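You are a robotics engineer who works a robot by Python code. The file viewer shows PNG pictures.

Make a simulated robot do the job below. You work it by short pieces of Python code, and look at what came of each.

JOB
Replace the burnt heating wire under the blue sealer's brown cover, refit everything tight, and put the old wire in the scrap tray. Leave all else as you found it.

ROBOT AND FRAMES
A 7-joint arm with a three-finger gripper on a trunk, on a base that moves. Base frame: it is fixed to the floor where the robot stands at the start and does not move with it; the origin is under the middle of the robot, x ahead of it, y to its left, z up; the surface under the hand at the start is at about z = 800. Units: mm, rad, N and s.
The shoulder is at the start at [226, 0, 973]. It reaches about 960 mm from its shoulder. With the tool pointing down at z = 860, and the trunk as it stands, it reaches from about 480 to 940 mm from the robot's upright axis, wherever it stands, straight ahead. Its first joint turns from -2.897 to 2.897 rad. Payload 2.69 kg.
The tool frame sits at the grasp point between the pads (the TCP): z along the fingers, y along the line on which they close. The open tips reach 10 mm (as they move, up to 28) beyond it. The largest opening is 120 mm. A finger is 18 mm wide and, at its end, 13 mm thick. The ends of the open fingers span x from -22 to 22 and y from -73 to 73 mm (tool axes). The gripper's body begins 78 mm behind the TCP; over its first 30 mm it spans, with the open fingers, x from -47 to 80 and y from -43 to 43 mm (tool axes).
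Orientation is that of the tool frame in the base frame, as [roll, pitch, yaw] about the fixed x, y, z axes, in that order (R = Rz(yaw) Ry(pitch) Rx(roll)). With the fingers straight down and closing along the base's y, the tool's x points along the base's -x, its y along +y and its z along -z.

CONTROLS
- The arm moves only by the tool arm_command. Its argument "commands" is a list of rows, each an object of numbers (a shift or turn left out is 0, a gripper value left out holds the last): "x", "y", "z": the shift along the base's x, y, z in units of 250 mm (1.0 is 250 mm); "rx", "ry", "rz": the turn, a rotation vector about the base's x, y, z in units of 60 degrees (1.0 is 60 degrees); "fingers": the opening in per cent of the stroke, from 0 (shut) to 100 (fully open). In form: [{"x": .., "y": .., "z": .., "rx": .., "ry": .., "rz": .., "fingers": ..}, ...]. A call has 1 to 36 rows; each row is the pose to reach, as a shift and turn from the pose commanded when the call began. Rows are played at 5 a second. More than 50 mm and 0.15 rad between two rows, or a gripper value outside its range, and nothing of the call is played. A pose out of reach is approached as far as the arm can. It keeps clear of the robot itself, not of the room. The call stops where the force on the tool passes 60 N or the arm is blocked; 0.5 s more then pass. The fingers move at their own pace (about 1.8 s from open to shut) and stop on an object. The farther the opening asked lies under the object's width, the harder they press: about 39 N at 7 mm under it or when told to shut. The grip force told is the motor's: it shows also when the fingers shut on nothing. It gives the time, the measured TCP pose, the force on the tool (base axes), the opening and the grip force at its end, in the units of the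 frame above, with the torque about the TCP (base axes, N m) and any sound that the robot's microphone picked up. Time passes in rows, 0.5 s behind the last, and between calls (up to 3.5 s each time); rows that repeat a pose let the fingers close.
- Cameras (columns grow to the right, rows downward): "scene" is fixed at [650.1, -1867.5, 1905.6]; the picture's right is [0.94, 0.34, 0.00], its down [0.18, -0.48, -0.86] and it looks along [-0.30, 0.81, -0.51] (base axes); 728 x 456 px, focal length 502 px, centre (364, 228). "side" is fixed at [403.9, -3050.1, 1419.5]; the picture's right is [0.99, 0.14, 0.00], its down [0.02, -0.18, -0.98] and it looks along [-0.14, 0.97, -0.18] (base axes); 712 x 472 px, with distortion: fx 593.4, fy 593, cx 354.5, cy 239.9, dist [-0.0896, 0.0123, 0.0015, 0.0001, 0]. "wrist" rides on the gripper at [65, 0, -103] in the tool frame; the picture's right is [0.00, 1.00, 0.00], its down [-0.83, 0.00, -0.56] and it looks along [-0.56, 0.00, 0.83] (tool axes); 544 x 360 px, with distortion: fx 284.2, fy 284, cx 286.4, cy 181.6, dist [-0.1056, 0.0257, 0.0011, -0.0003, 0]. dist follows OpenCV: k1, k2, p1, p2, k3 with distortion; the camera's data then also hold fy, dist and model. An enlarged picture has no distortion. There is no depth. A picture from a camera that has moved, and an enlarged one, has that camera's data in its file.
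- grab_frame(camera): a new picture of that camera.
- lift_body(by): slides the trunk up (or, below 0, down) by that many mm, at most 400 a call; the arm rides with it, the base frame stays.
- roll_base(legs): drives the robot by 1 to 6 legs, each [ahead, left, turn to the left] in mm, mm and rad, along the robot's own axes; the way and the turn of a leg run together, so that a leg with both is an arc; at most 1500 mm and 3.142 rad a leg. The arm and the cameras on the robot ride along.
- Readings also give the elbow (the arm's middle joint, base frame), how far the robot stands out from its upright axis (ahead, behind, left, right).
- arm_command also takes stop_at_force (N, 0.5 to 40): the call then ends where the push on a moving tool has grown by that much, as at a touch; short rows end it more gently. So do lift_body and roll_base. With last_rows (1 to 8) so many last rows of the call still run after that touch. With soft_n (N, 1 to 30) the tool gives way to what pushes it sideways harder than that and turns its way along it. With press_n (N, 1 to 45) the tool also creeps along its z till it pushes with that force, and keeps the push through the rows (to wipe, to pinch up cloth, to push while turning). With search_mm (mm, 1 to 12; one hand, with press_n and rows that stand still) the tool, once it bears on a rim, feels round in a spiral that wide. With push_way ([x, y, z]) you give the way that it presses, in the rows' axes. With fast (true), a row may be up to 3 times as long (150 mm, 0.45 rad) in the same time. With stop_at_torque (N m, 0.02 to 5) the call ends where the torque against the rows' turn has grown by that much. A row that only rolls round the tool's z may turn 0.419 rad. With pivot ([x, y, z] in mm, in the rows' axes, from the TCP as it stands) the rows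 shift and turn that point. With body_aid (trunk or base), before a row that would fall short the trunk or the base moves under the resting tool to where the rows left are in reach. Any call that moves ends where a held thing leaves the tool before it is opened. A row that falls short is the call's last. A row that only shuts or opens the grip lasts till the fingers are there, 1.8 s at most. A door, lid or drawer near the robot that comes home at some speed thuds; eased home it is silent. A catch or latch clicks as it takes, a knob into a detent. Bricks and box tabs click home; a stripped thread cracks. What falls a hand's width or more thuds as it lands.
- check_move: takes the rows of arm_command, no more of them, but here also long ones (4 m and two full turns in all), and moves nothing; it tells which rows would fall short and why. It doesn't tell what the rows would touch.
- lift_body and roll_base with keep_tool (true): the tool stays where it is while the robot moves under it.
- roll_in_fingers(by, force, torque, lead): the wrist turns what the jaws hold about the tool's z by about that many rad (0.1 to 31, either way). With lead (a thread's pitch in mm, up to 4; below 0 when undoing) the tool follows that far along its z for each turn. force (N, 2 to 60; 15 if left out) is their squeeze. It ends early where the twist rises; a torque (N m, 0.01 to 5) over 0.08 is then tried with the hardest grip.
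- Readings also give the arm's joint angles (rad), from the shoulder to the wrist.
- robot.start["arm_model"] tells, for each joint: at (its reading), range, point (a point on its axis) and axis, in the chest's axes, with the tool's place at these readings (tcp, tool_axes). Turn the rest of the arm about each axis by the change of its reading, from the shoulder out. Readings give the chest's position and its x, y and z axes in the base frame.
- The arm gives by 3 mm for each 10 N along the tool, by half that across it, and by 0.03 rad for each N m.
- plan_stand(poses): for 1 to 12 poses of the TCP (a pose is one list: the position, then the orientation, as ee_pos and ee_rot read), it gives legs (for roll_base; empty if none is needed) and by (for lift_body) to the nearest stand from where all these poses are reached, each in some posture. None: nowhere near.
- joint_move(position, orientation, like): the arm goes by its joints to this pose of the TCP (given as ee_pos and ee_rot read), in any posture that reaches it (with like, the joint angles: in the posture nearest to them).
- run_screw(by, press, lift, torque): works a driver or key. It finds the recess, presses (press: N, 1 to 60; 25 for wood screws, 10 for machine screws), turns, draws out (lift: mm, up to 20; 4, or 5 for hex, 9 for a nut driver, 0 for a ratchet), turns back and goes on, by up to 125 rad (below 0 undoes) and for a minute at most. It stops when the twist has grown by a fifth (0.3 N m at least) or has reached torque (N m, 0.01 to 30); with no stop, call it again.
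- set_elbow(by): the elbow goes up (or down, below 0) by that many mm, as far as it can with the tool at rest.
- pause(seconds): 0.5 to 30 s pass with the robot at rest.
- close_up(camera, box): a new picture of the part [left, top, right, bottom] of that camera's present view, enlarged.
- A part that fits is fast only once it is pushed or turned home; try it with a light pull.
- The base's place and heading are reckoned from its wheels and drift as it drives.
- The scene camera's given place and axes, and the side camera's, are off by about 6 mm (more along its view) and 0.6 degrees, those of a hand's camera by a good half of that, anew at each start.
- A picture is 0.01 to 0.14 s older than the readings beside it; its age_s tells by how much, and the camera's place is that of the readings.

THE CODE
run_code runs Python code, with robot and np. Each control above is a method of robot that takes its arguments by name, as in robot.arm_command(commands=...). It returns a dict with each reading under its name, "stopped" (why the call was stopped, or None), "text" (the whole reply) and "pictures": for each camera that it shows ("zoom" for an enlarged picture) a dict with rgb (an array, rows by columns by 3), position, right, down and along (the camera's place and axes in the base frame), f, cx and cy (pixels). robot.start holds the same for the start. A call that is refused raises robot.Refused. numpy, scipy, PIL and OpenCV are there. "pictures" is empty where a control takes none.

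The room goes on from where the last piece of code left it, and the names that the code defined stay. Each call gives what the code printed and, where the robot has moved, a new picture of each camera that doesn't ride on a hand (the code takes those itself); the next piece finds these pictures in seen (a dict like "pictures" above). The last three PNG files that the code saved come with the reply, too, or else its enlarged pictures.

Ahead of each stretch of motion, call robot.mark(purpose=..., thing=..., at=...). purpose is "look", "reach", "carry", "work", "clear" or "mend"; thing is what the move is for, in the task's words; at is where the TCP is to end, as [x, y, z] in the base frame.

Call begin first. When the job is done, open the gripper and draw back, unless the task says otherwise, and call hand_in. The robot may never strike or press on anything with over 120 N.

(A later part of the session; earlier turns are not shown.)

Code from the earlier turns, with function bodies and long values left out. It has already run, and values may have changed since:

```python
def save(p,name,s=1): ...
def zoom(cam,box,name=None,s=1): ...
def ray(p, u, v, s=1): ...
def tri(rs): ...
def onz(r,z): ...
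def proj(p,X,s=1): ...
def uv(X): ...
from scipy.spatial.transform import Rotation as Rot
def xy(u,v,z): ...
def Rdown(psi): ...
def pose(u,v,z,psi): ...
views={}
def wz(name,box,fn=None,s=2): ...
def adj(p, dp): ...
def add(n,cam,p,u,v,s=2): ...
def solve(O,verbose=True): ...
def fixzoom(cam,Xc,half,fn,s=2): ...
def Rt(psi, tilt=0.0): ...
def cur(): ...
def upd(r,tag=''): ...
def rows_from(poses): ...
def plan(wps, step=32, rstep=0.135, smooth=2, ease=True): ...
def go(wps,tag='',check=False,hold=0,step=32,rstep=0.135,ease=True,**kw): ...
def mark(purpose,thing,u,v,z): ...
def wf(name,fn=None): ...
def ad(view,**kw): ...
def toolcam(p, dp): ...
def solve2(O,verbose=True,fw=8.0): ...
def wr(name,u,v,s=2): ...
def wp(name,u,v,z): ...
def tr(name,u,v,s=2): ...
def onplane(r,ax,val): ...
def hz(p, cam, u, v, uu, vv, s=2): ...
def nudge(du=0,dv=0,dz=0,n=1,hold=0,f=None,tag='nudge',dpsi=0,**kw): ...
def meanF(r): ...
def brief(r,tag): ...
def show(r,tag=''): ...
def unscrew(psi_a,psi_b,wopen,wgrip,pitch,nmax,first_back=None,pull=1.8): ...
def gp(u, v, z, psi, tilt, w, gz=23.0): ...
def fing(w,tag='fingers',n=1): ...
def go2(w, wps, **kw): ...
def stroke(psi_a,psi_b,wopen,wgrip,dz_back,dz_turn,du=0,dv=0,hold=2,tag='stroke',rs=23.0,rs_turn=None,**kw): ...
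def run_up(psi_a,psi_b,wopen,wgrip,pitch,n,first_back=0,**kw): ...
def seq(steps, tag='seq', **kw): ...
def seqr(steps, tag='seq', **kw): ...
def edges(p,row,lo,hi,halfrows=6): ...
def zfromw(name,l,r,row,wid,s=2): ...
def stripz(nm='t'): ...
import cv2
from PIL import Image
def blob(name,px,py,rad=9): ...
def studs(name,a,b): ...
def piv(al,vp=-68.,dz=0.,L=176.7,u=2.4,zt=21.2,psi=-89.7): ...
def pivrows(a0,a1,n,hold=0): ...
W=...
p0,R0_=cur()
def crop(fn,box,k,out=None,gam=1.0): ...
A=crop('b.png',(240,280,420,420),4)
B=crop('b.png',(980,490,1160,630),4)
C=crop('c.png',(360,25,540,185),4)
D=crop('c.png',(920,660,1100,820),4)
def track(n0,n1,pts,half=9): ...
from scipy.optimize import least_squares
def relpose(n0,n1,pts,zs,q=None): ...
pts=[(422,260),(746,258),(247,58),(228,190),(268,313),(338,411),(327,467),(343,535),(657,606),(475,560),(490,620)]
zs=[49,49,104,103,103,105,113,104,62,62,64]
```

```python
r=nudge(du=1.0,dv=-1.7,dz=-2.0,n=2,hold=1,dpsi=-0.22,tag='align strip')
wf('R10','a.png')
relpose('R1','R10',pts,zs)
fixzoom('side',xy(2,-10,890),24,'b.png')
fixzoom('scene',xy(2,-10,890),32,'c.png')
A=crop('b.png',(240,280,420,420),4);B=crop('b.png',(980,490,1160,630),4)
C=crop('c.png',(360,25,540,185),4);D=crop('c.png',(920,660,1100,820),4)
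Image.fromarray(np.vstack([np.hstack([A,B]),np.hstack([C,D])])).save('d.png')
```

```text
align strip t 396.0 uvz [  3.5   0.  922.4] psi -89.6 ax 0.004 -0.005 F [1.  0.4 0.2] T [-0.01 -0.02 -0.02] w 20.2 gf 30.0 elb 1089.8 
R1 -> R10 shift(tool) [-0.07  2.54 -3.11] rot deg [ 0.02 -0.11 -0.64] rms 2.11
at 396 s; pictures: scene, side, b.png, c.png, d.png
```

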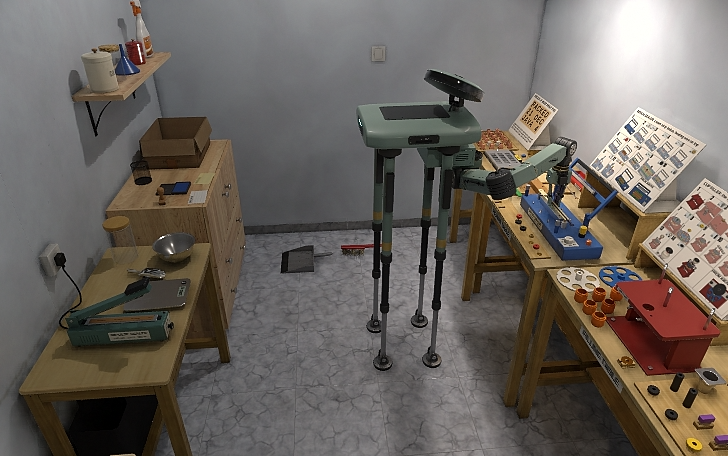

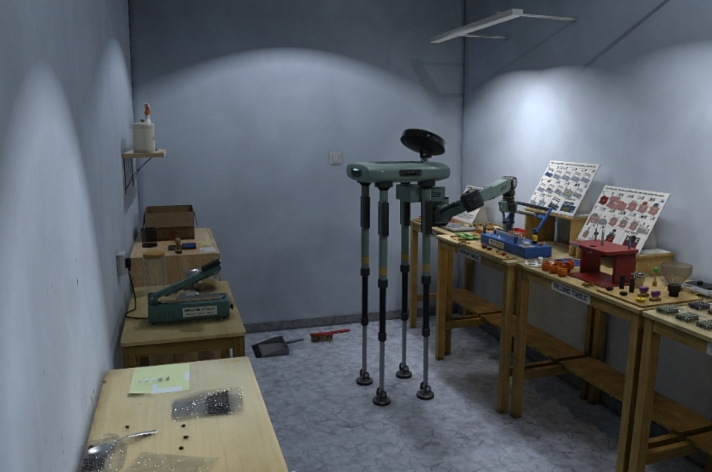

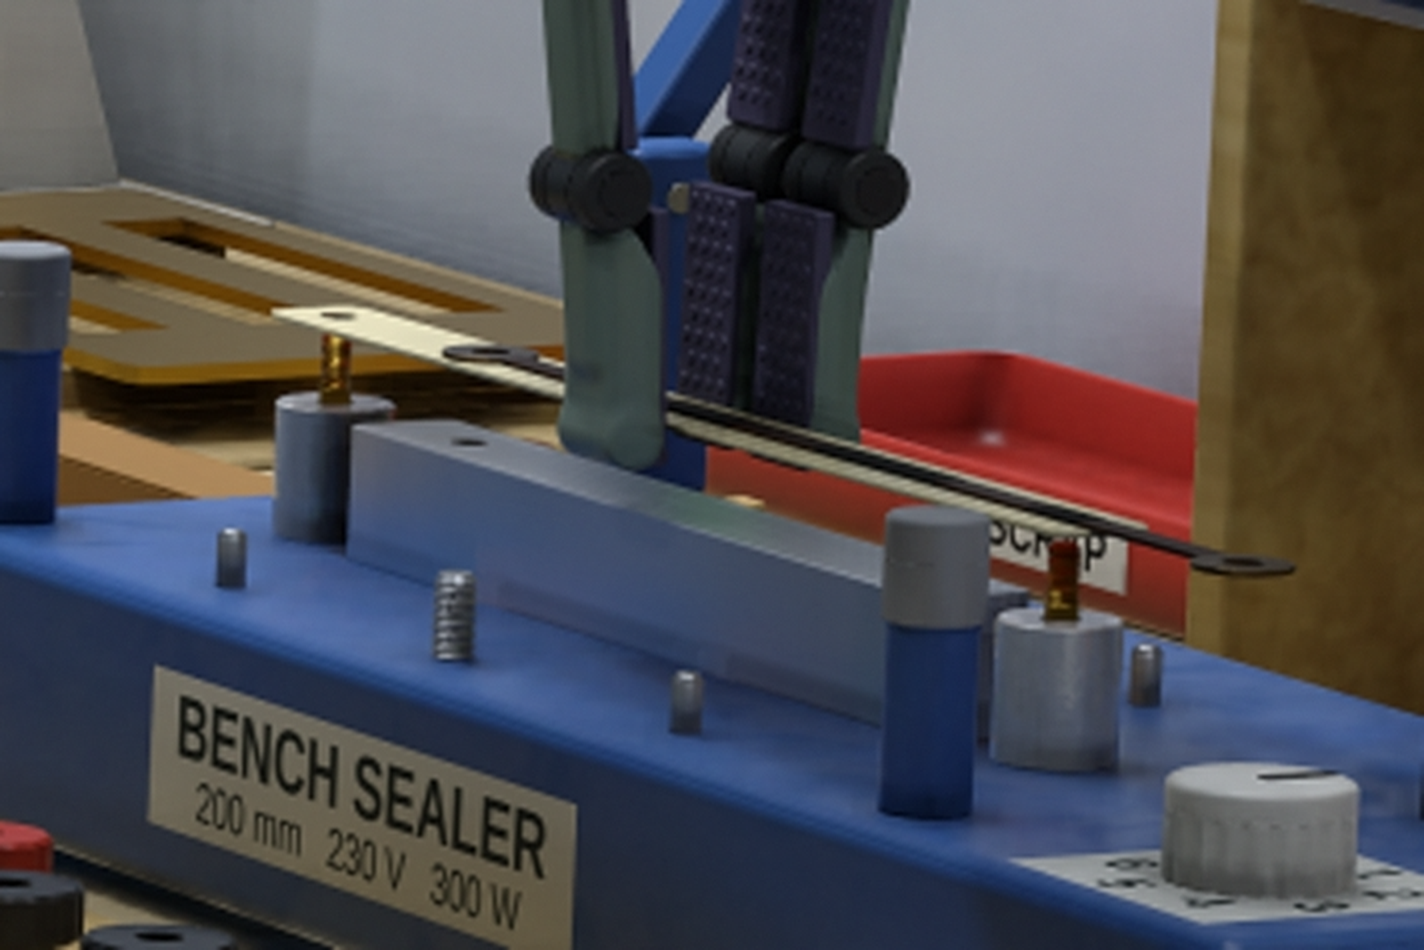

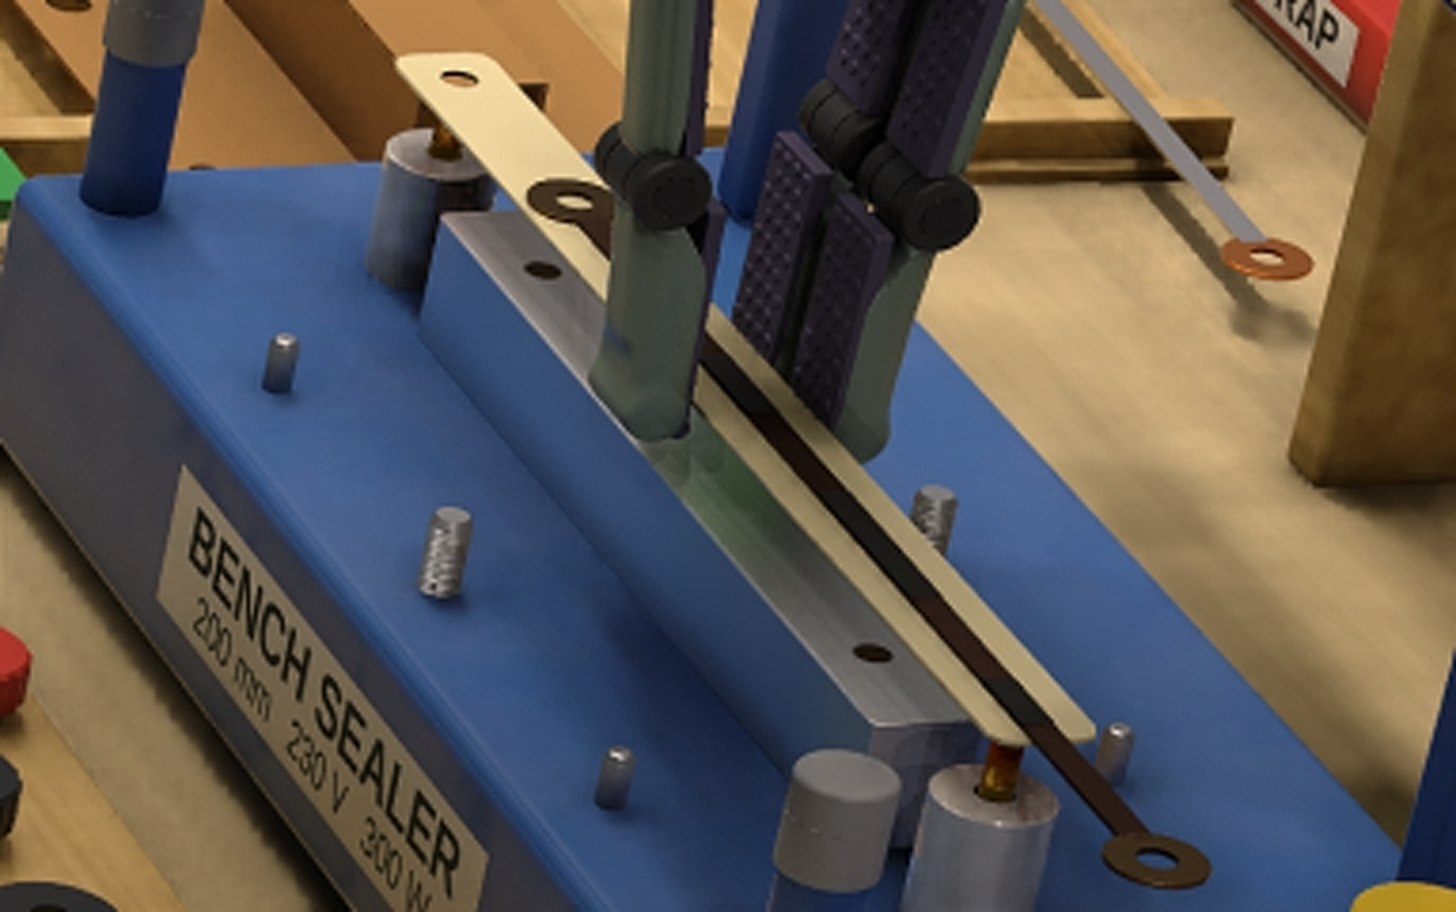

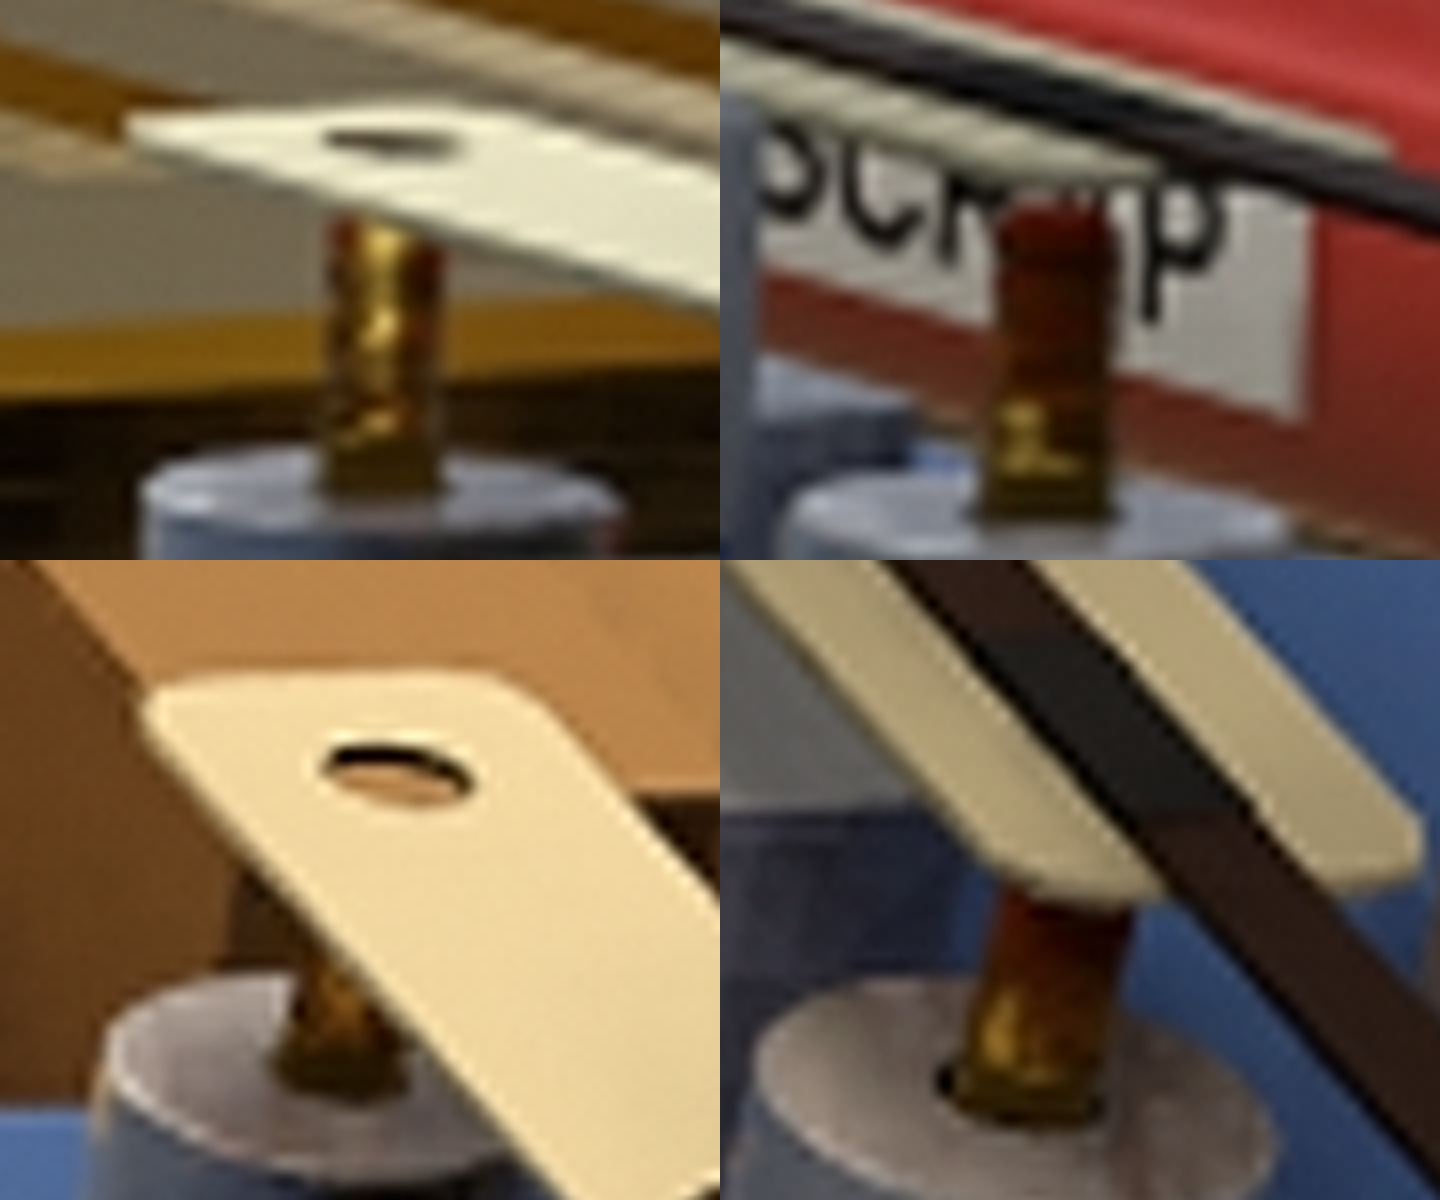

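```python
def relpose(n0,n1,pts,zs,q=None,verbose=False):
    q=track(n0,n1,pts) if q is None else q
    X=[onplane(tr(n0,*p),2,z) for p,z in zip(pts,zs)]
    rays=[tr(n1,*k) for k in q]
    def res(x):
        R=Rot.from_rotvec(x[3:]);o=[]
        for Xi,(oo,d) in zip(X,rays):
            Y=R.inv().apply(Xi-x[:3])-oo;d=d/np.linalg.norm(d);o+=list(np.cross(Y/np.linalg.norm(Y),d)*284)
        return np.r_[o,x[3]*30,x[4]*30]
    s=least_squares(res,np.zeros(6),loss='cauchy',f_scale=0.2,x_scale=[1,1,1,.005,.005,.005])
    print(n0,'->',n1,'shift(tool)',np.round(s.x[:3],2),'rot deg',np.round(np.degrees(s.x[3:]),2),'res',np.round(np.linalg.norm(s.fun[:-2].reshape(-1,3),axis=1),2));return s.x
relpose('R1','R10',pts,zs);relpose('R3','R10',pts,zs);relpose('R1','R9',pts,zs)
studs('R10',(422,260),(746,260))
wz('R10z',[250,265,330,320],'a.png')
```

```text
R1 -> R10 shift(tool) [-0.44  1.44 -1.96] rot deg [-0.16 -0.31 -0.25] res [ 0.04  0.01  0.03  0.06  0.09  0.02  0.07  0.33  0.1  13.42  0.35]
R3 -> R10 shift(tool) [ 0.47  0.65 -1.77] rot deg [-0.21 -0.31 -0.27] res [0.07 0.04 0.07 0.07 0.02 0.09 0.1  0.57 0.05 0.79 0.48]
R1 -> R9 shift(tool) [ 0.93 -0.4  -3.54] rot deg [-0.23 -0.23 -0.2 ] res [0.14 0.1  0.09 0.02 0.17 0.09 0.13 0.42 0.19 0.18 0.37]
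R10 [417.3 257.7  68.2] [740.8 258.8  64.6] mid [-0.35 -0.71 49.23] yaw -0.19
at 396 s; pictures: a.png
```

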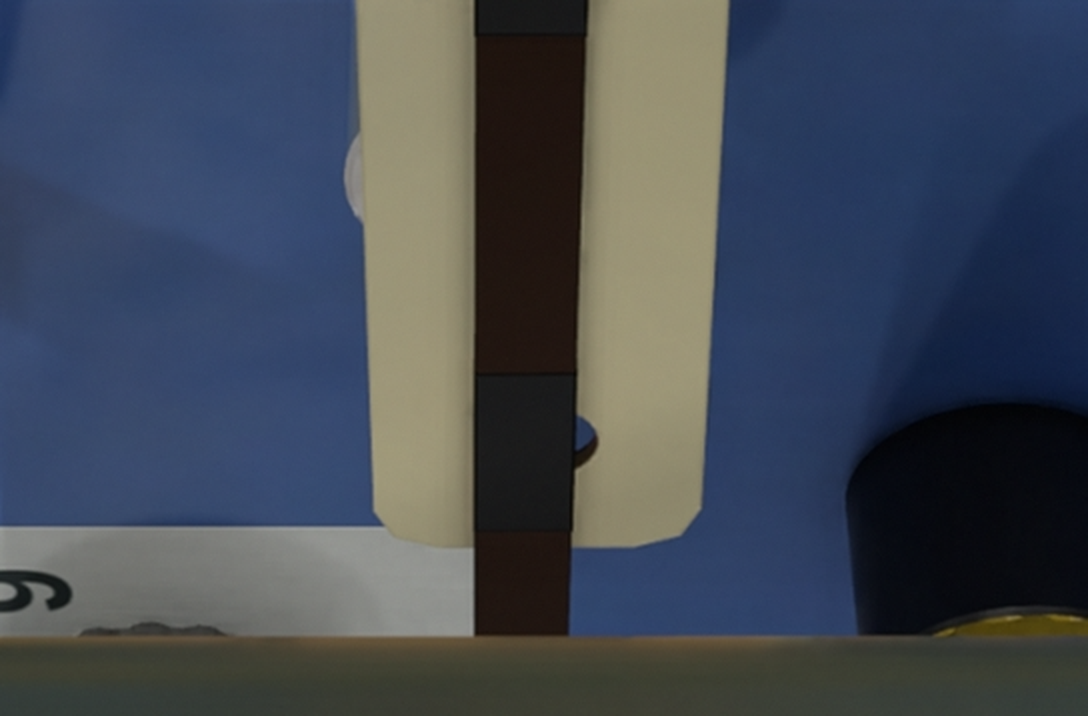

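```python
r=nudge(du=-0.8,dv=0,dz=-1.2,n=1,hold=1,dpsi=-0.38,tag='align strip')
wf('R11')
relpose('R1','R11',pts,zs)
studs('R11',(420,260),(746,260))
wz('R11z',[250,265,330,320],'a.png')
```

```text
align strip t 396.5 uvz [  4.   -0.6 922.1] psi -90.2 ax 0.002 -0.005 F [ 0.1 -0.4 -0.7] T [-0.   -0.01  0.  ] w 20.2 gf 30.2 elb 1089.8 
R1 -> R11 shift(tool) [-0.62  1.43 -0.67] rot deg [-0.19 -0.28  0.27] res [0.24 0.18 0.06 0.08 0.18 0.11 0.2  0.44 0.73 1.38 0.13]
R11 [416.1 260.5  67.8] [742.  259.   64.7] mid [-0.23 -0.78 47.87] yaw 0.3
at 397 s; pictures: scene, side, a.png
```

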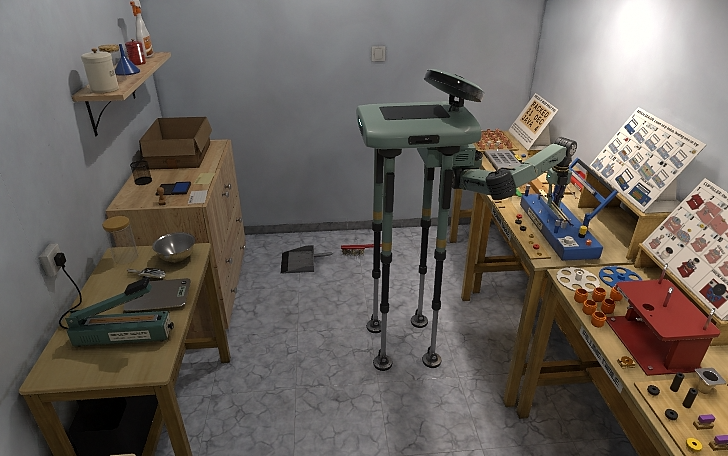

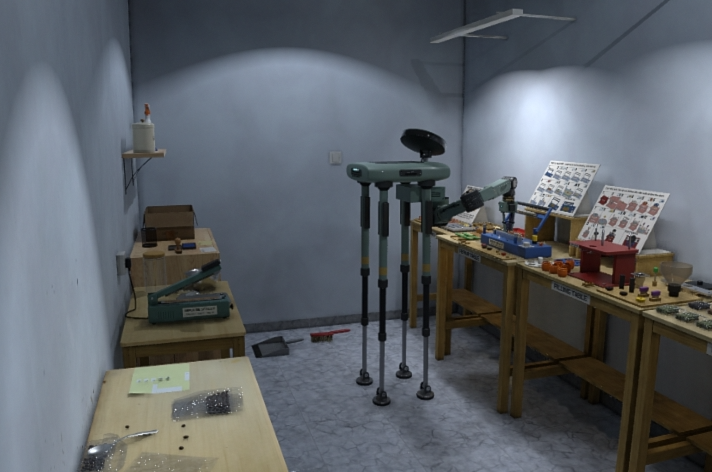

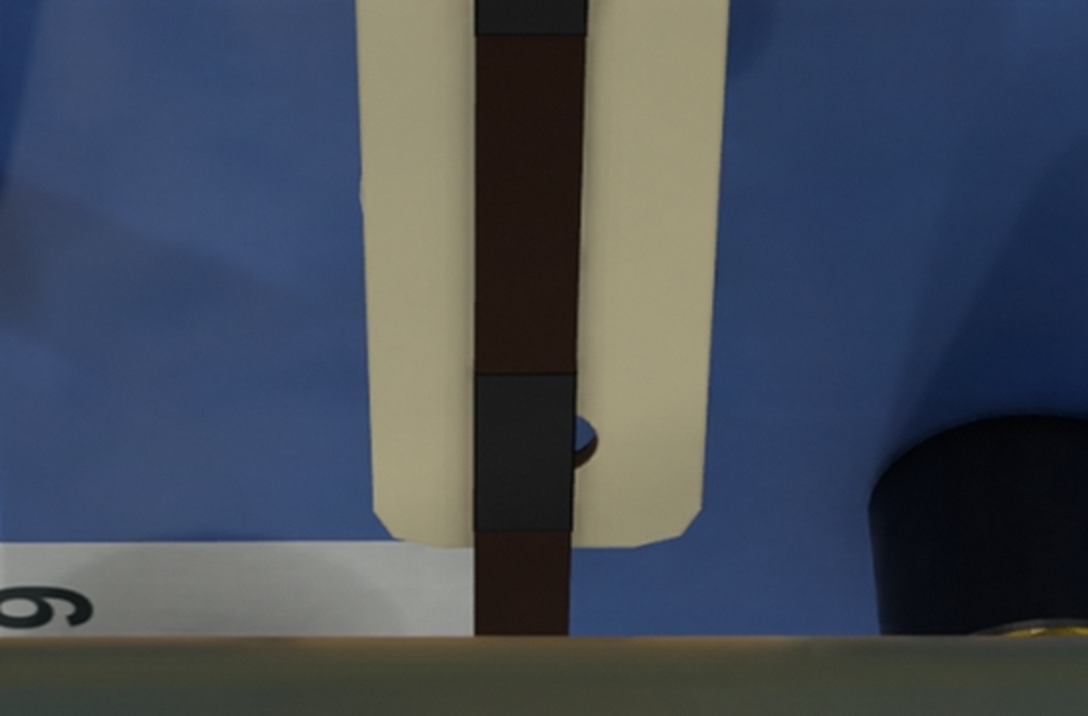

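```python
r=seq([(-0.8,0,0,None),(-0.8,0,-0.8,None),(-0.8,0,-1.8,None),(-0.8,0,-3,None),(-0.7,0,-4.5,None),(-0.7,0,-6,None),(-0.7,0,-7,None),(-0.7,0,-7,None)],'strip down',stop_at_force=4)
print(r['stopped'])
wf('R12','a.png')
fixzoom('side',xy(2,-10,890),24,'b.png')
fixzoom('scene',xy(2,-10,890),32,'c.png')
```

```text
strip down t 398.3 uvz [  2.    0.4 915.8] psi -90.1 ax 0.004 -0.009 F [ 1.  -0.2  0.4] T [-0.01 -0.    0.  ] w 20.2 gf 29.8 elb 1087.4 
None
at 398 s; pictures: scene, side, a.png, b.png, c.png
```

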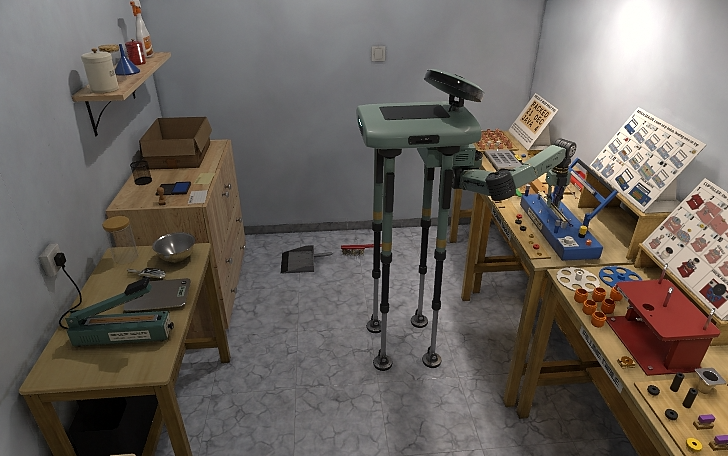

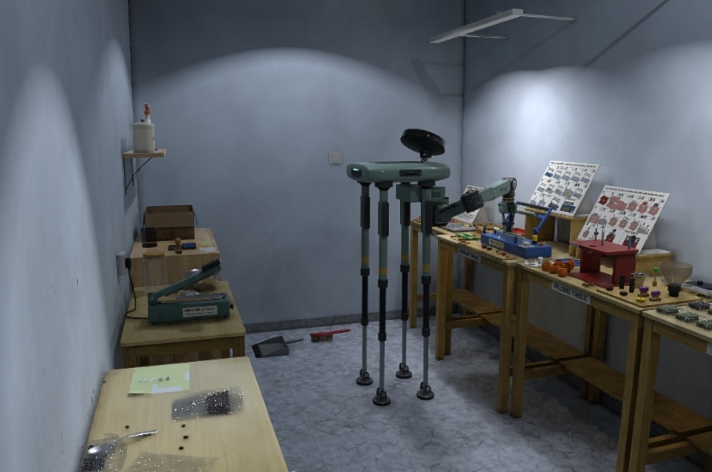

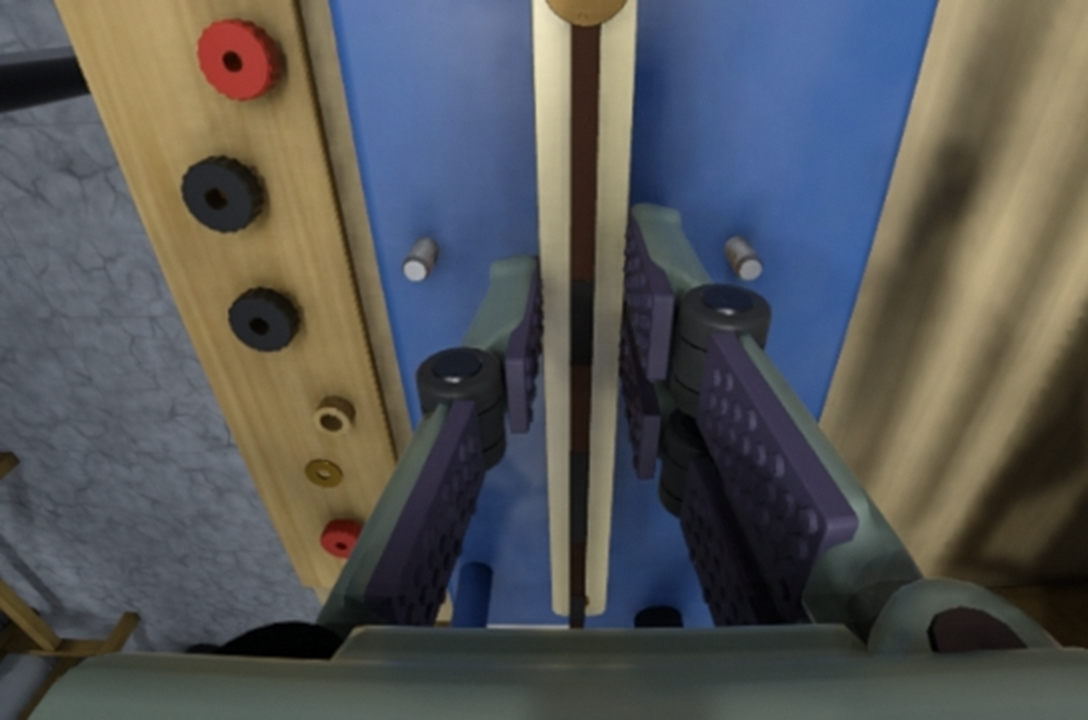

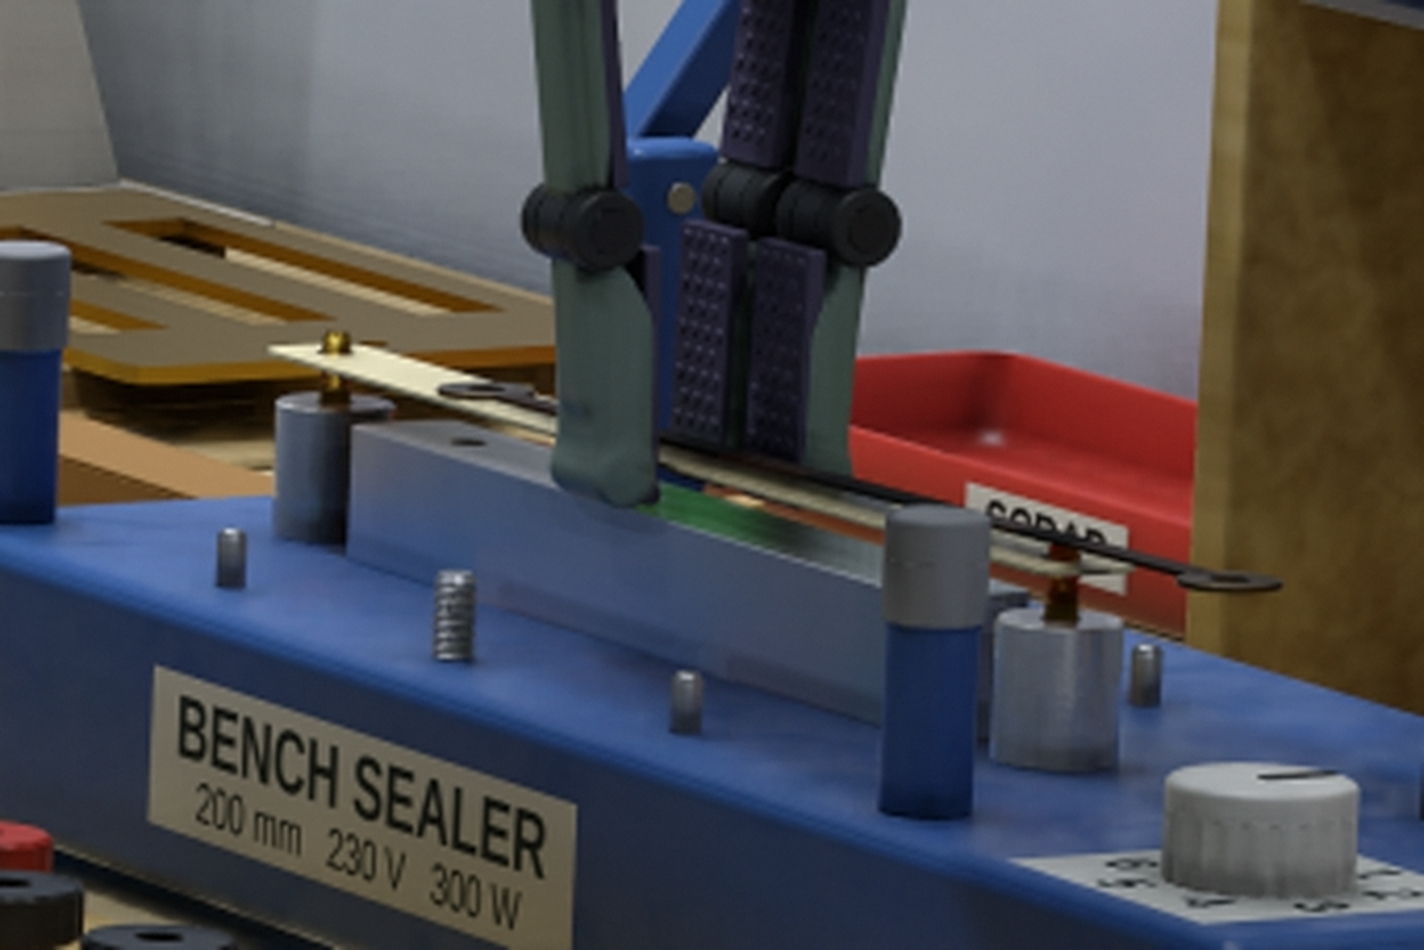

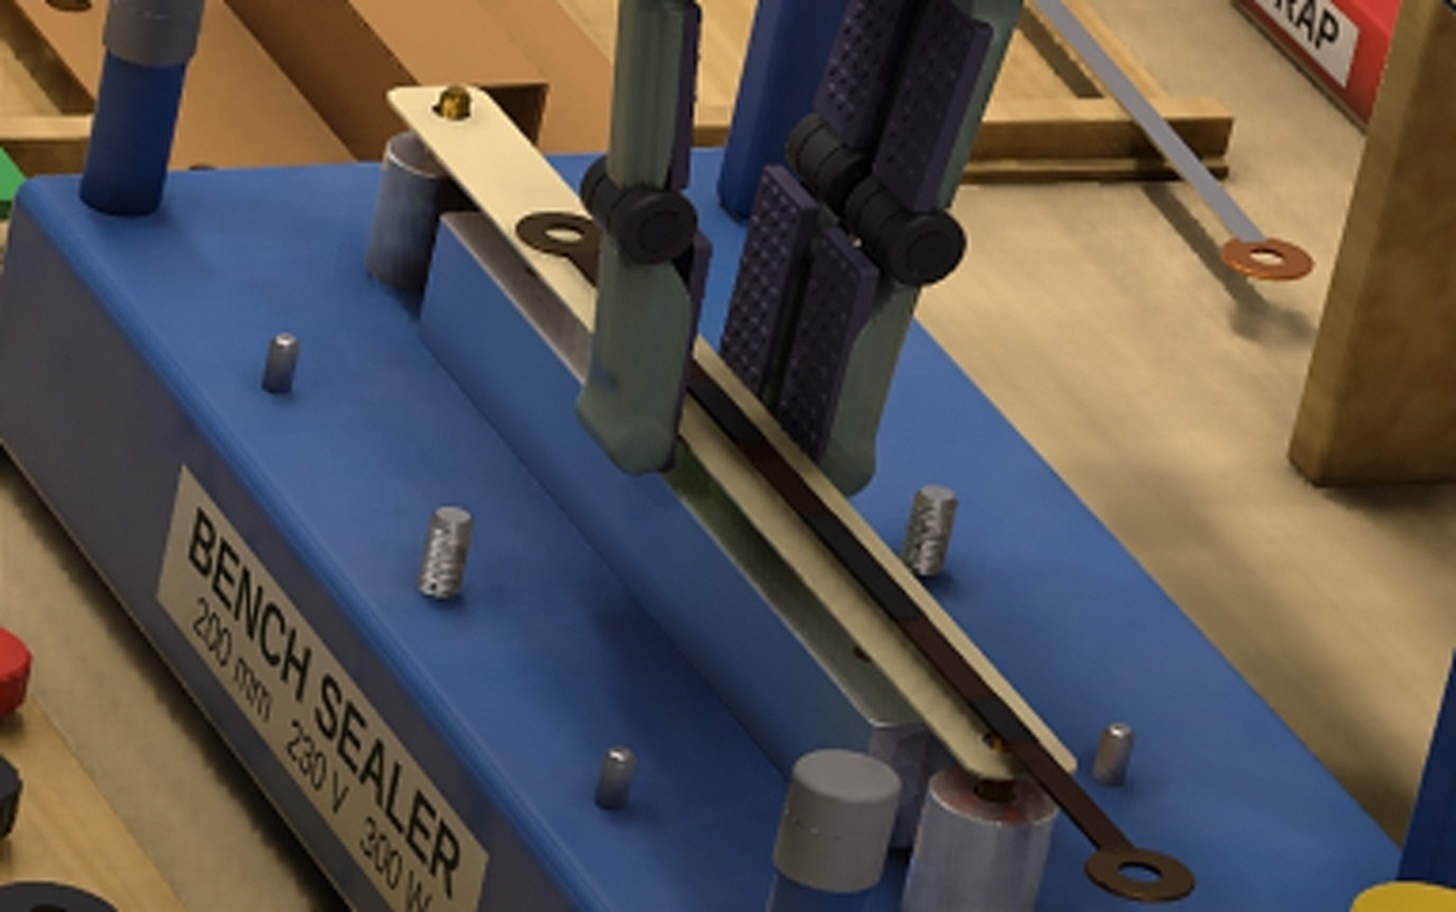

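```python
r=seq([(0,0,0,27),(0,0,0,27)],'release strip')
mark('reach','old wire',2.4,-62,916)
r=seq([(0.3,-12,1,27),(0.4,-36,1.5,27),(0.4,-56,1.5,27),(0.4,-62,1.2,27),(0.4,-62,1.2,27)],'to old wire')
wf('R13','a.png')
fixzoom('side',xy(2,-10,890),24,'b.png')
fixzoom('scene',xy(2,-10,890),32,'c.png')
```

```text
release strip t 399.1 uvz [  2.    0.3 915.8] psi -90.1 ax 0.003 -0.009 F [ 0.2 -0.3 -0.2] T [ 0.01 -0.02 -0.03] w 26.8 gf 0.1 elb 1087.4 
to old wire t 400.3 uvz [  2.8 -63.6 916.2] psi -90.1 ax 0.004 -0.005 F [ 0.5 -0.9 -0.9] T [ 0.03 -0.01  0.  ] w 26.8 gf 0.1 elb 1072.6
at 400 s; pictures: scene, side, a.png, b.png, c.png
```

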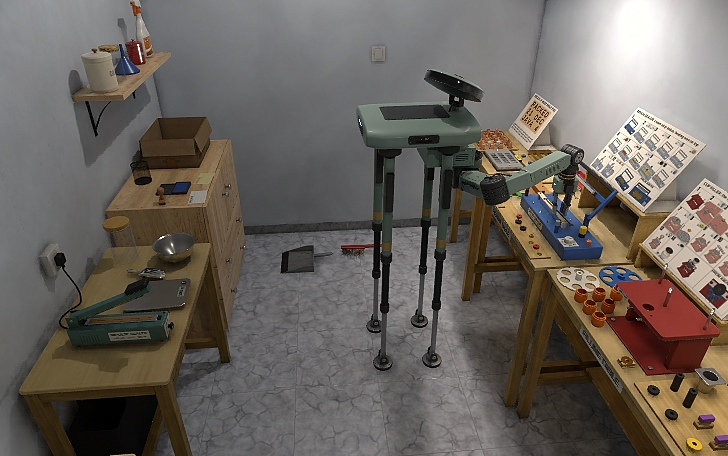

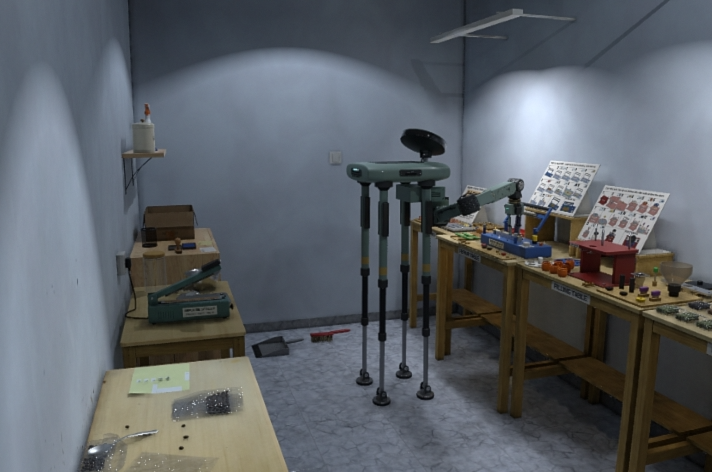

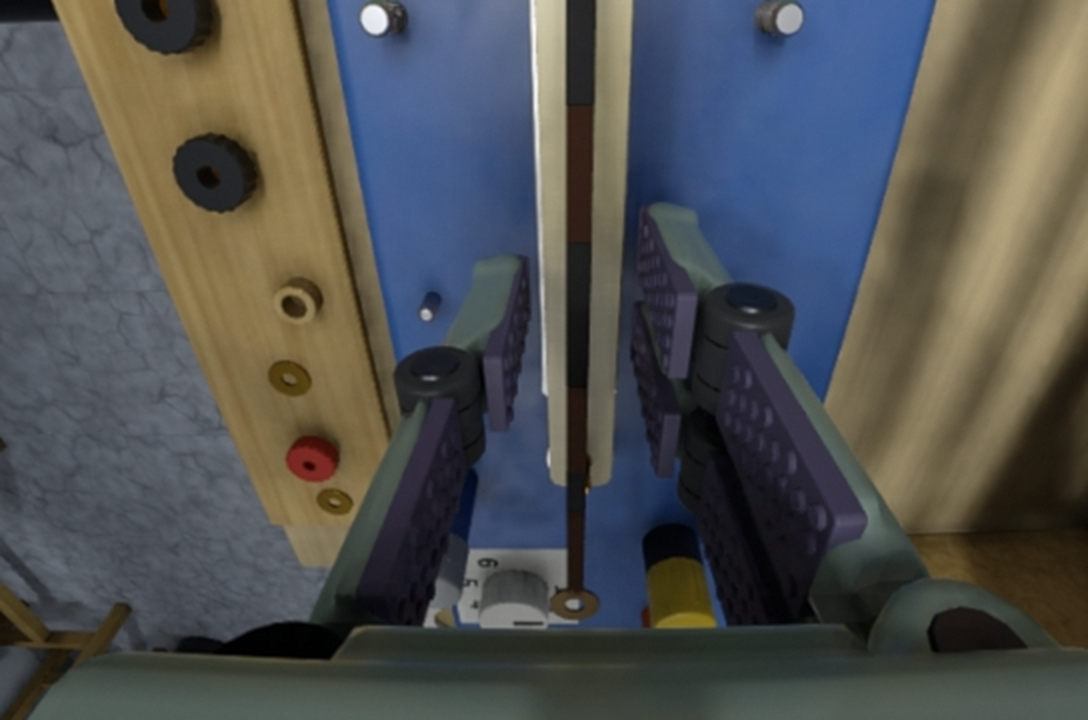

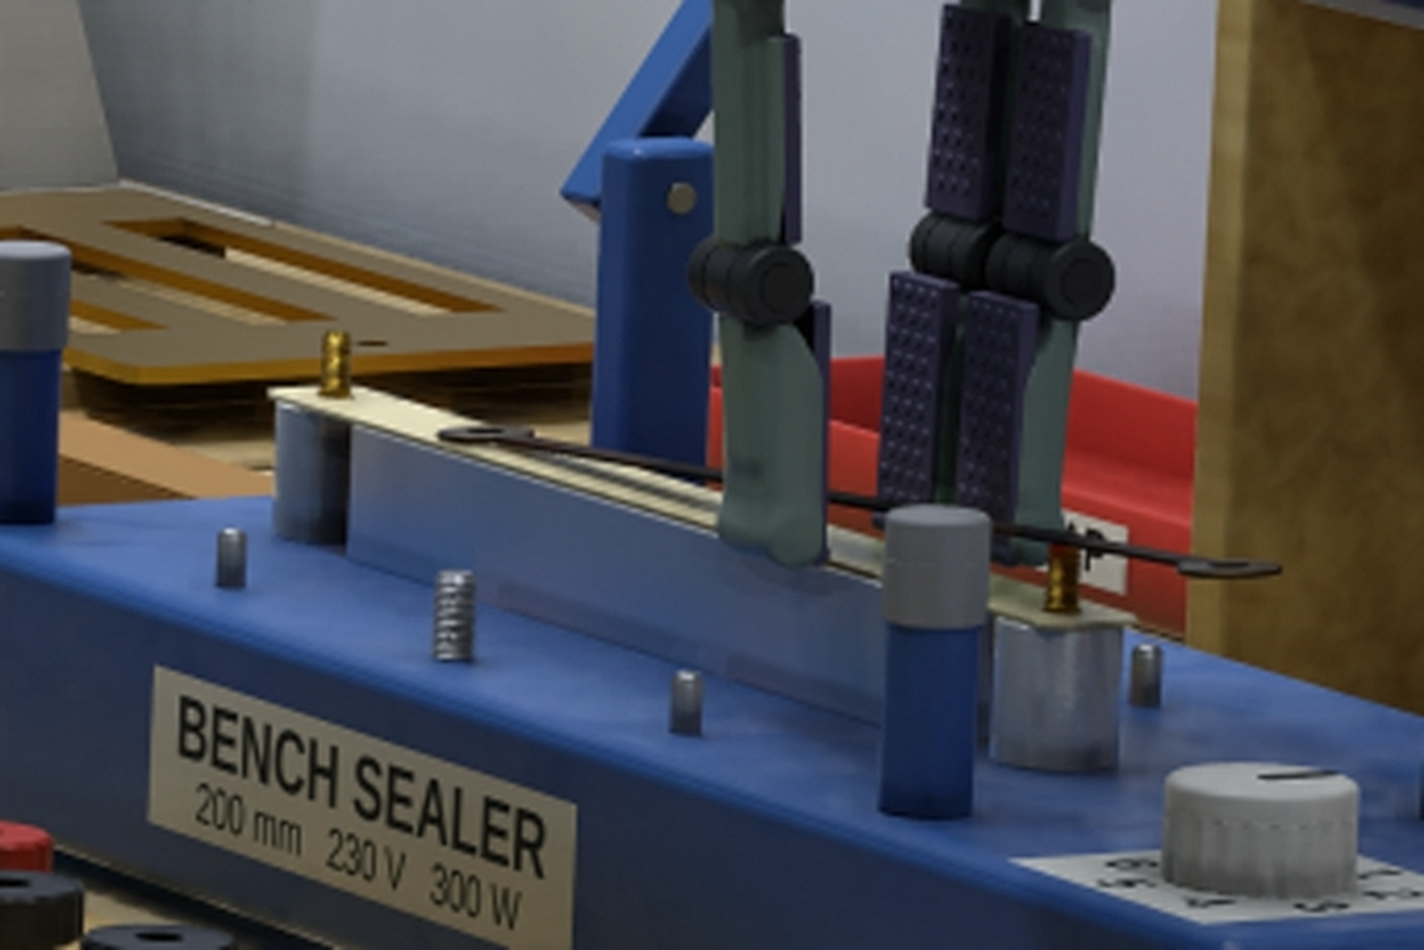

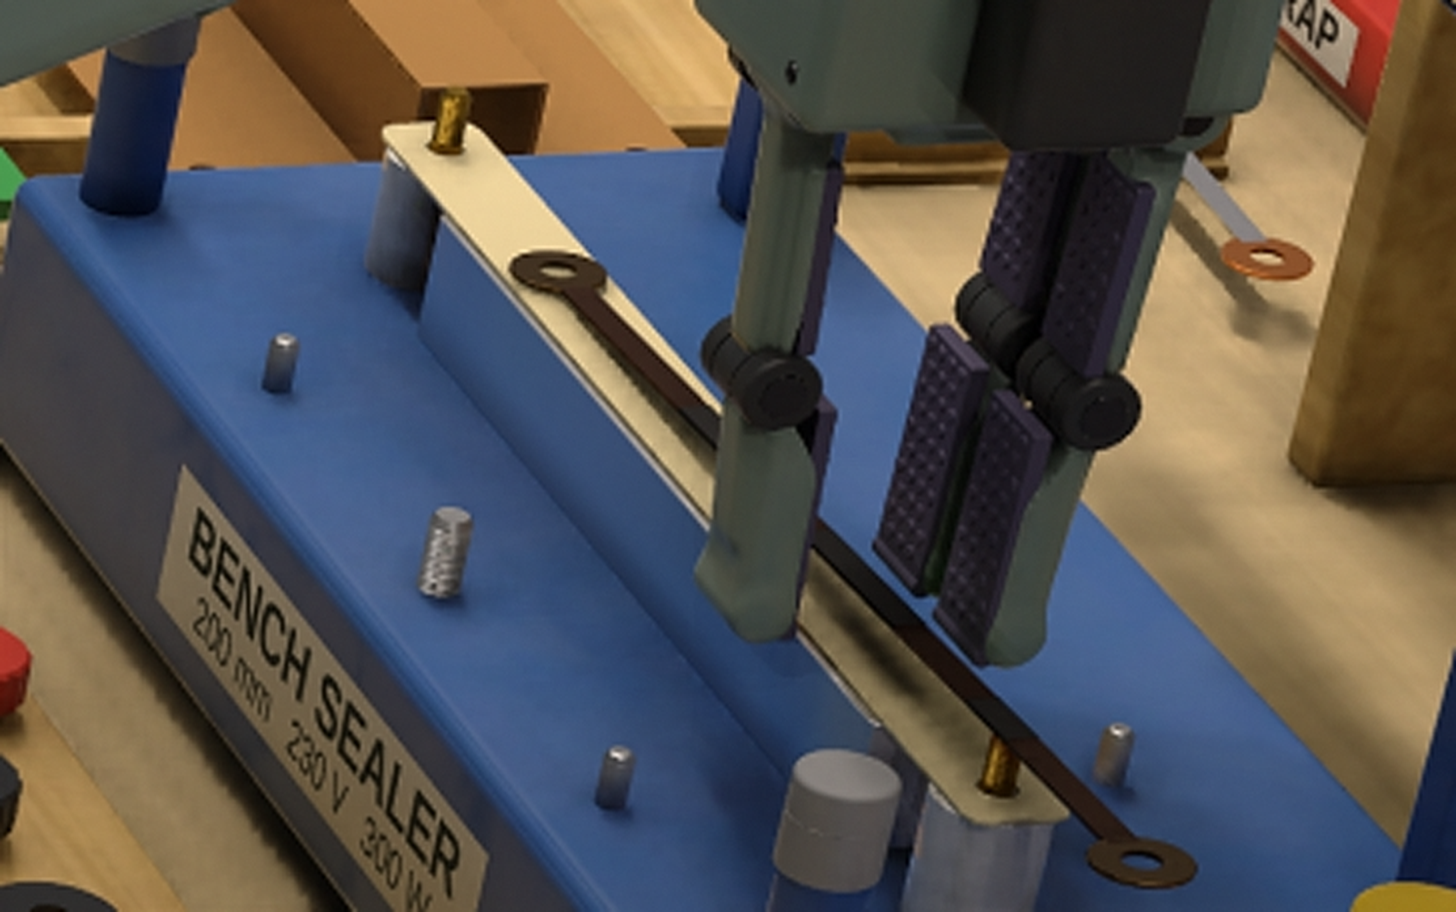

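```python
r=seq([(-1,0,0,14),(-1,0,-0.5,8),(-1,0,-0.7,0),(-1,0,-0.7,0),(-1,0,-0.7,0)],'grip old wire')
wf('R14','a.png')
fixzoom('side',xy(2,-10,890),24,'b.png')
fixzoom('scene',xy(280,310,815),36,'c.png')
W=[(2.4,-60,945,-90,-2,None),(2.4,100,955,-90,-3.4,None),(10,270,950,-90,-3.4,None),(80,320,935,-90,-3.4,None),(250,320,900,-90,-3.4,None),(305,316,880,-90,-3.4,None),(310,316,832,-90,-3.4,None)]
go(W,check=True)
```

```text
grip old wire t 402.5 uvz [  1.8 -62.8 916.1] psi -90.1 ax 0.004 -0.005 F [0.5 0.  0.1] T [ 0.05 -0.01  0.04] w 6.1 gf 38.0 elb 1069.6 
25 every row is in reach
at 403 s; pictures: scene, side, a.png, b.png, c.png
```

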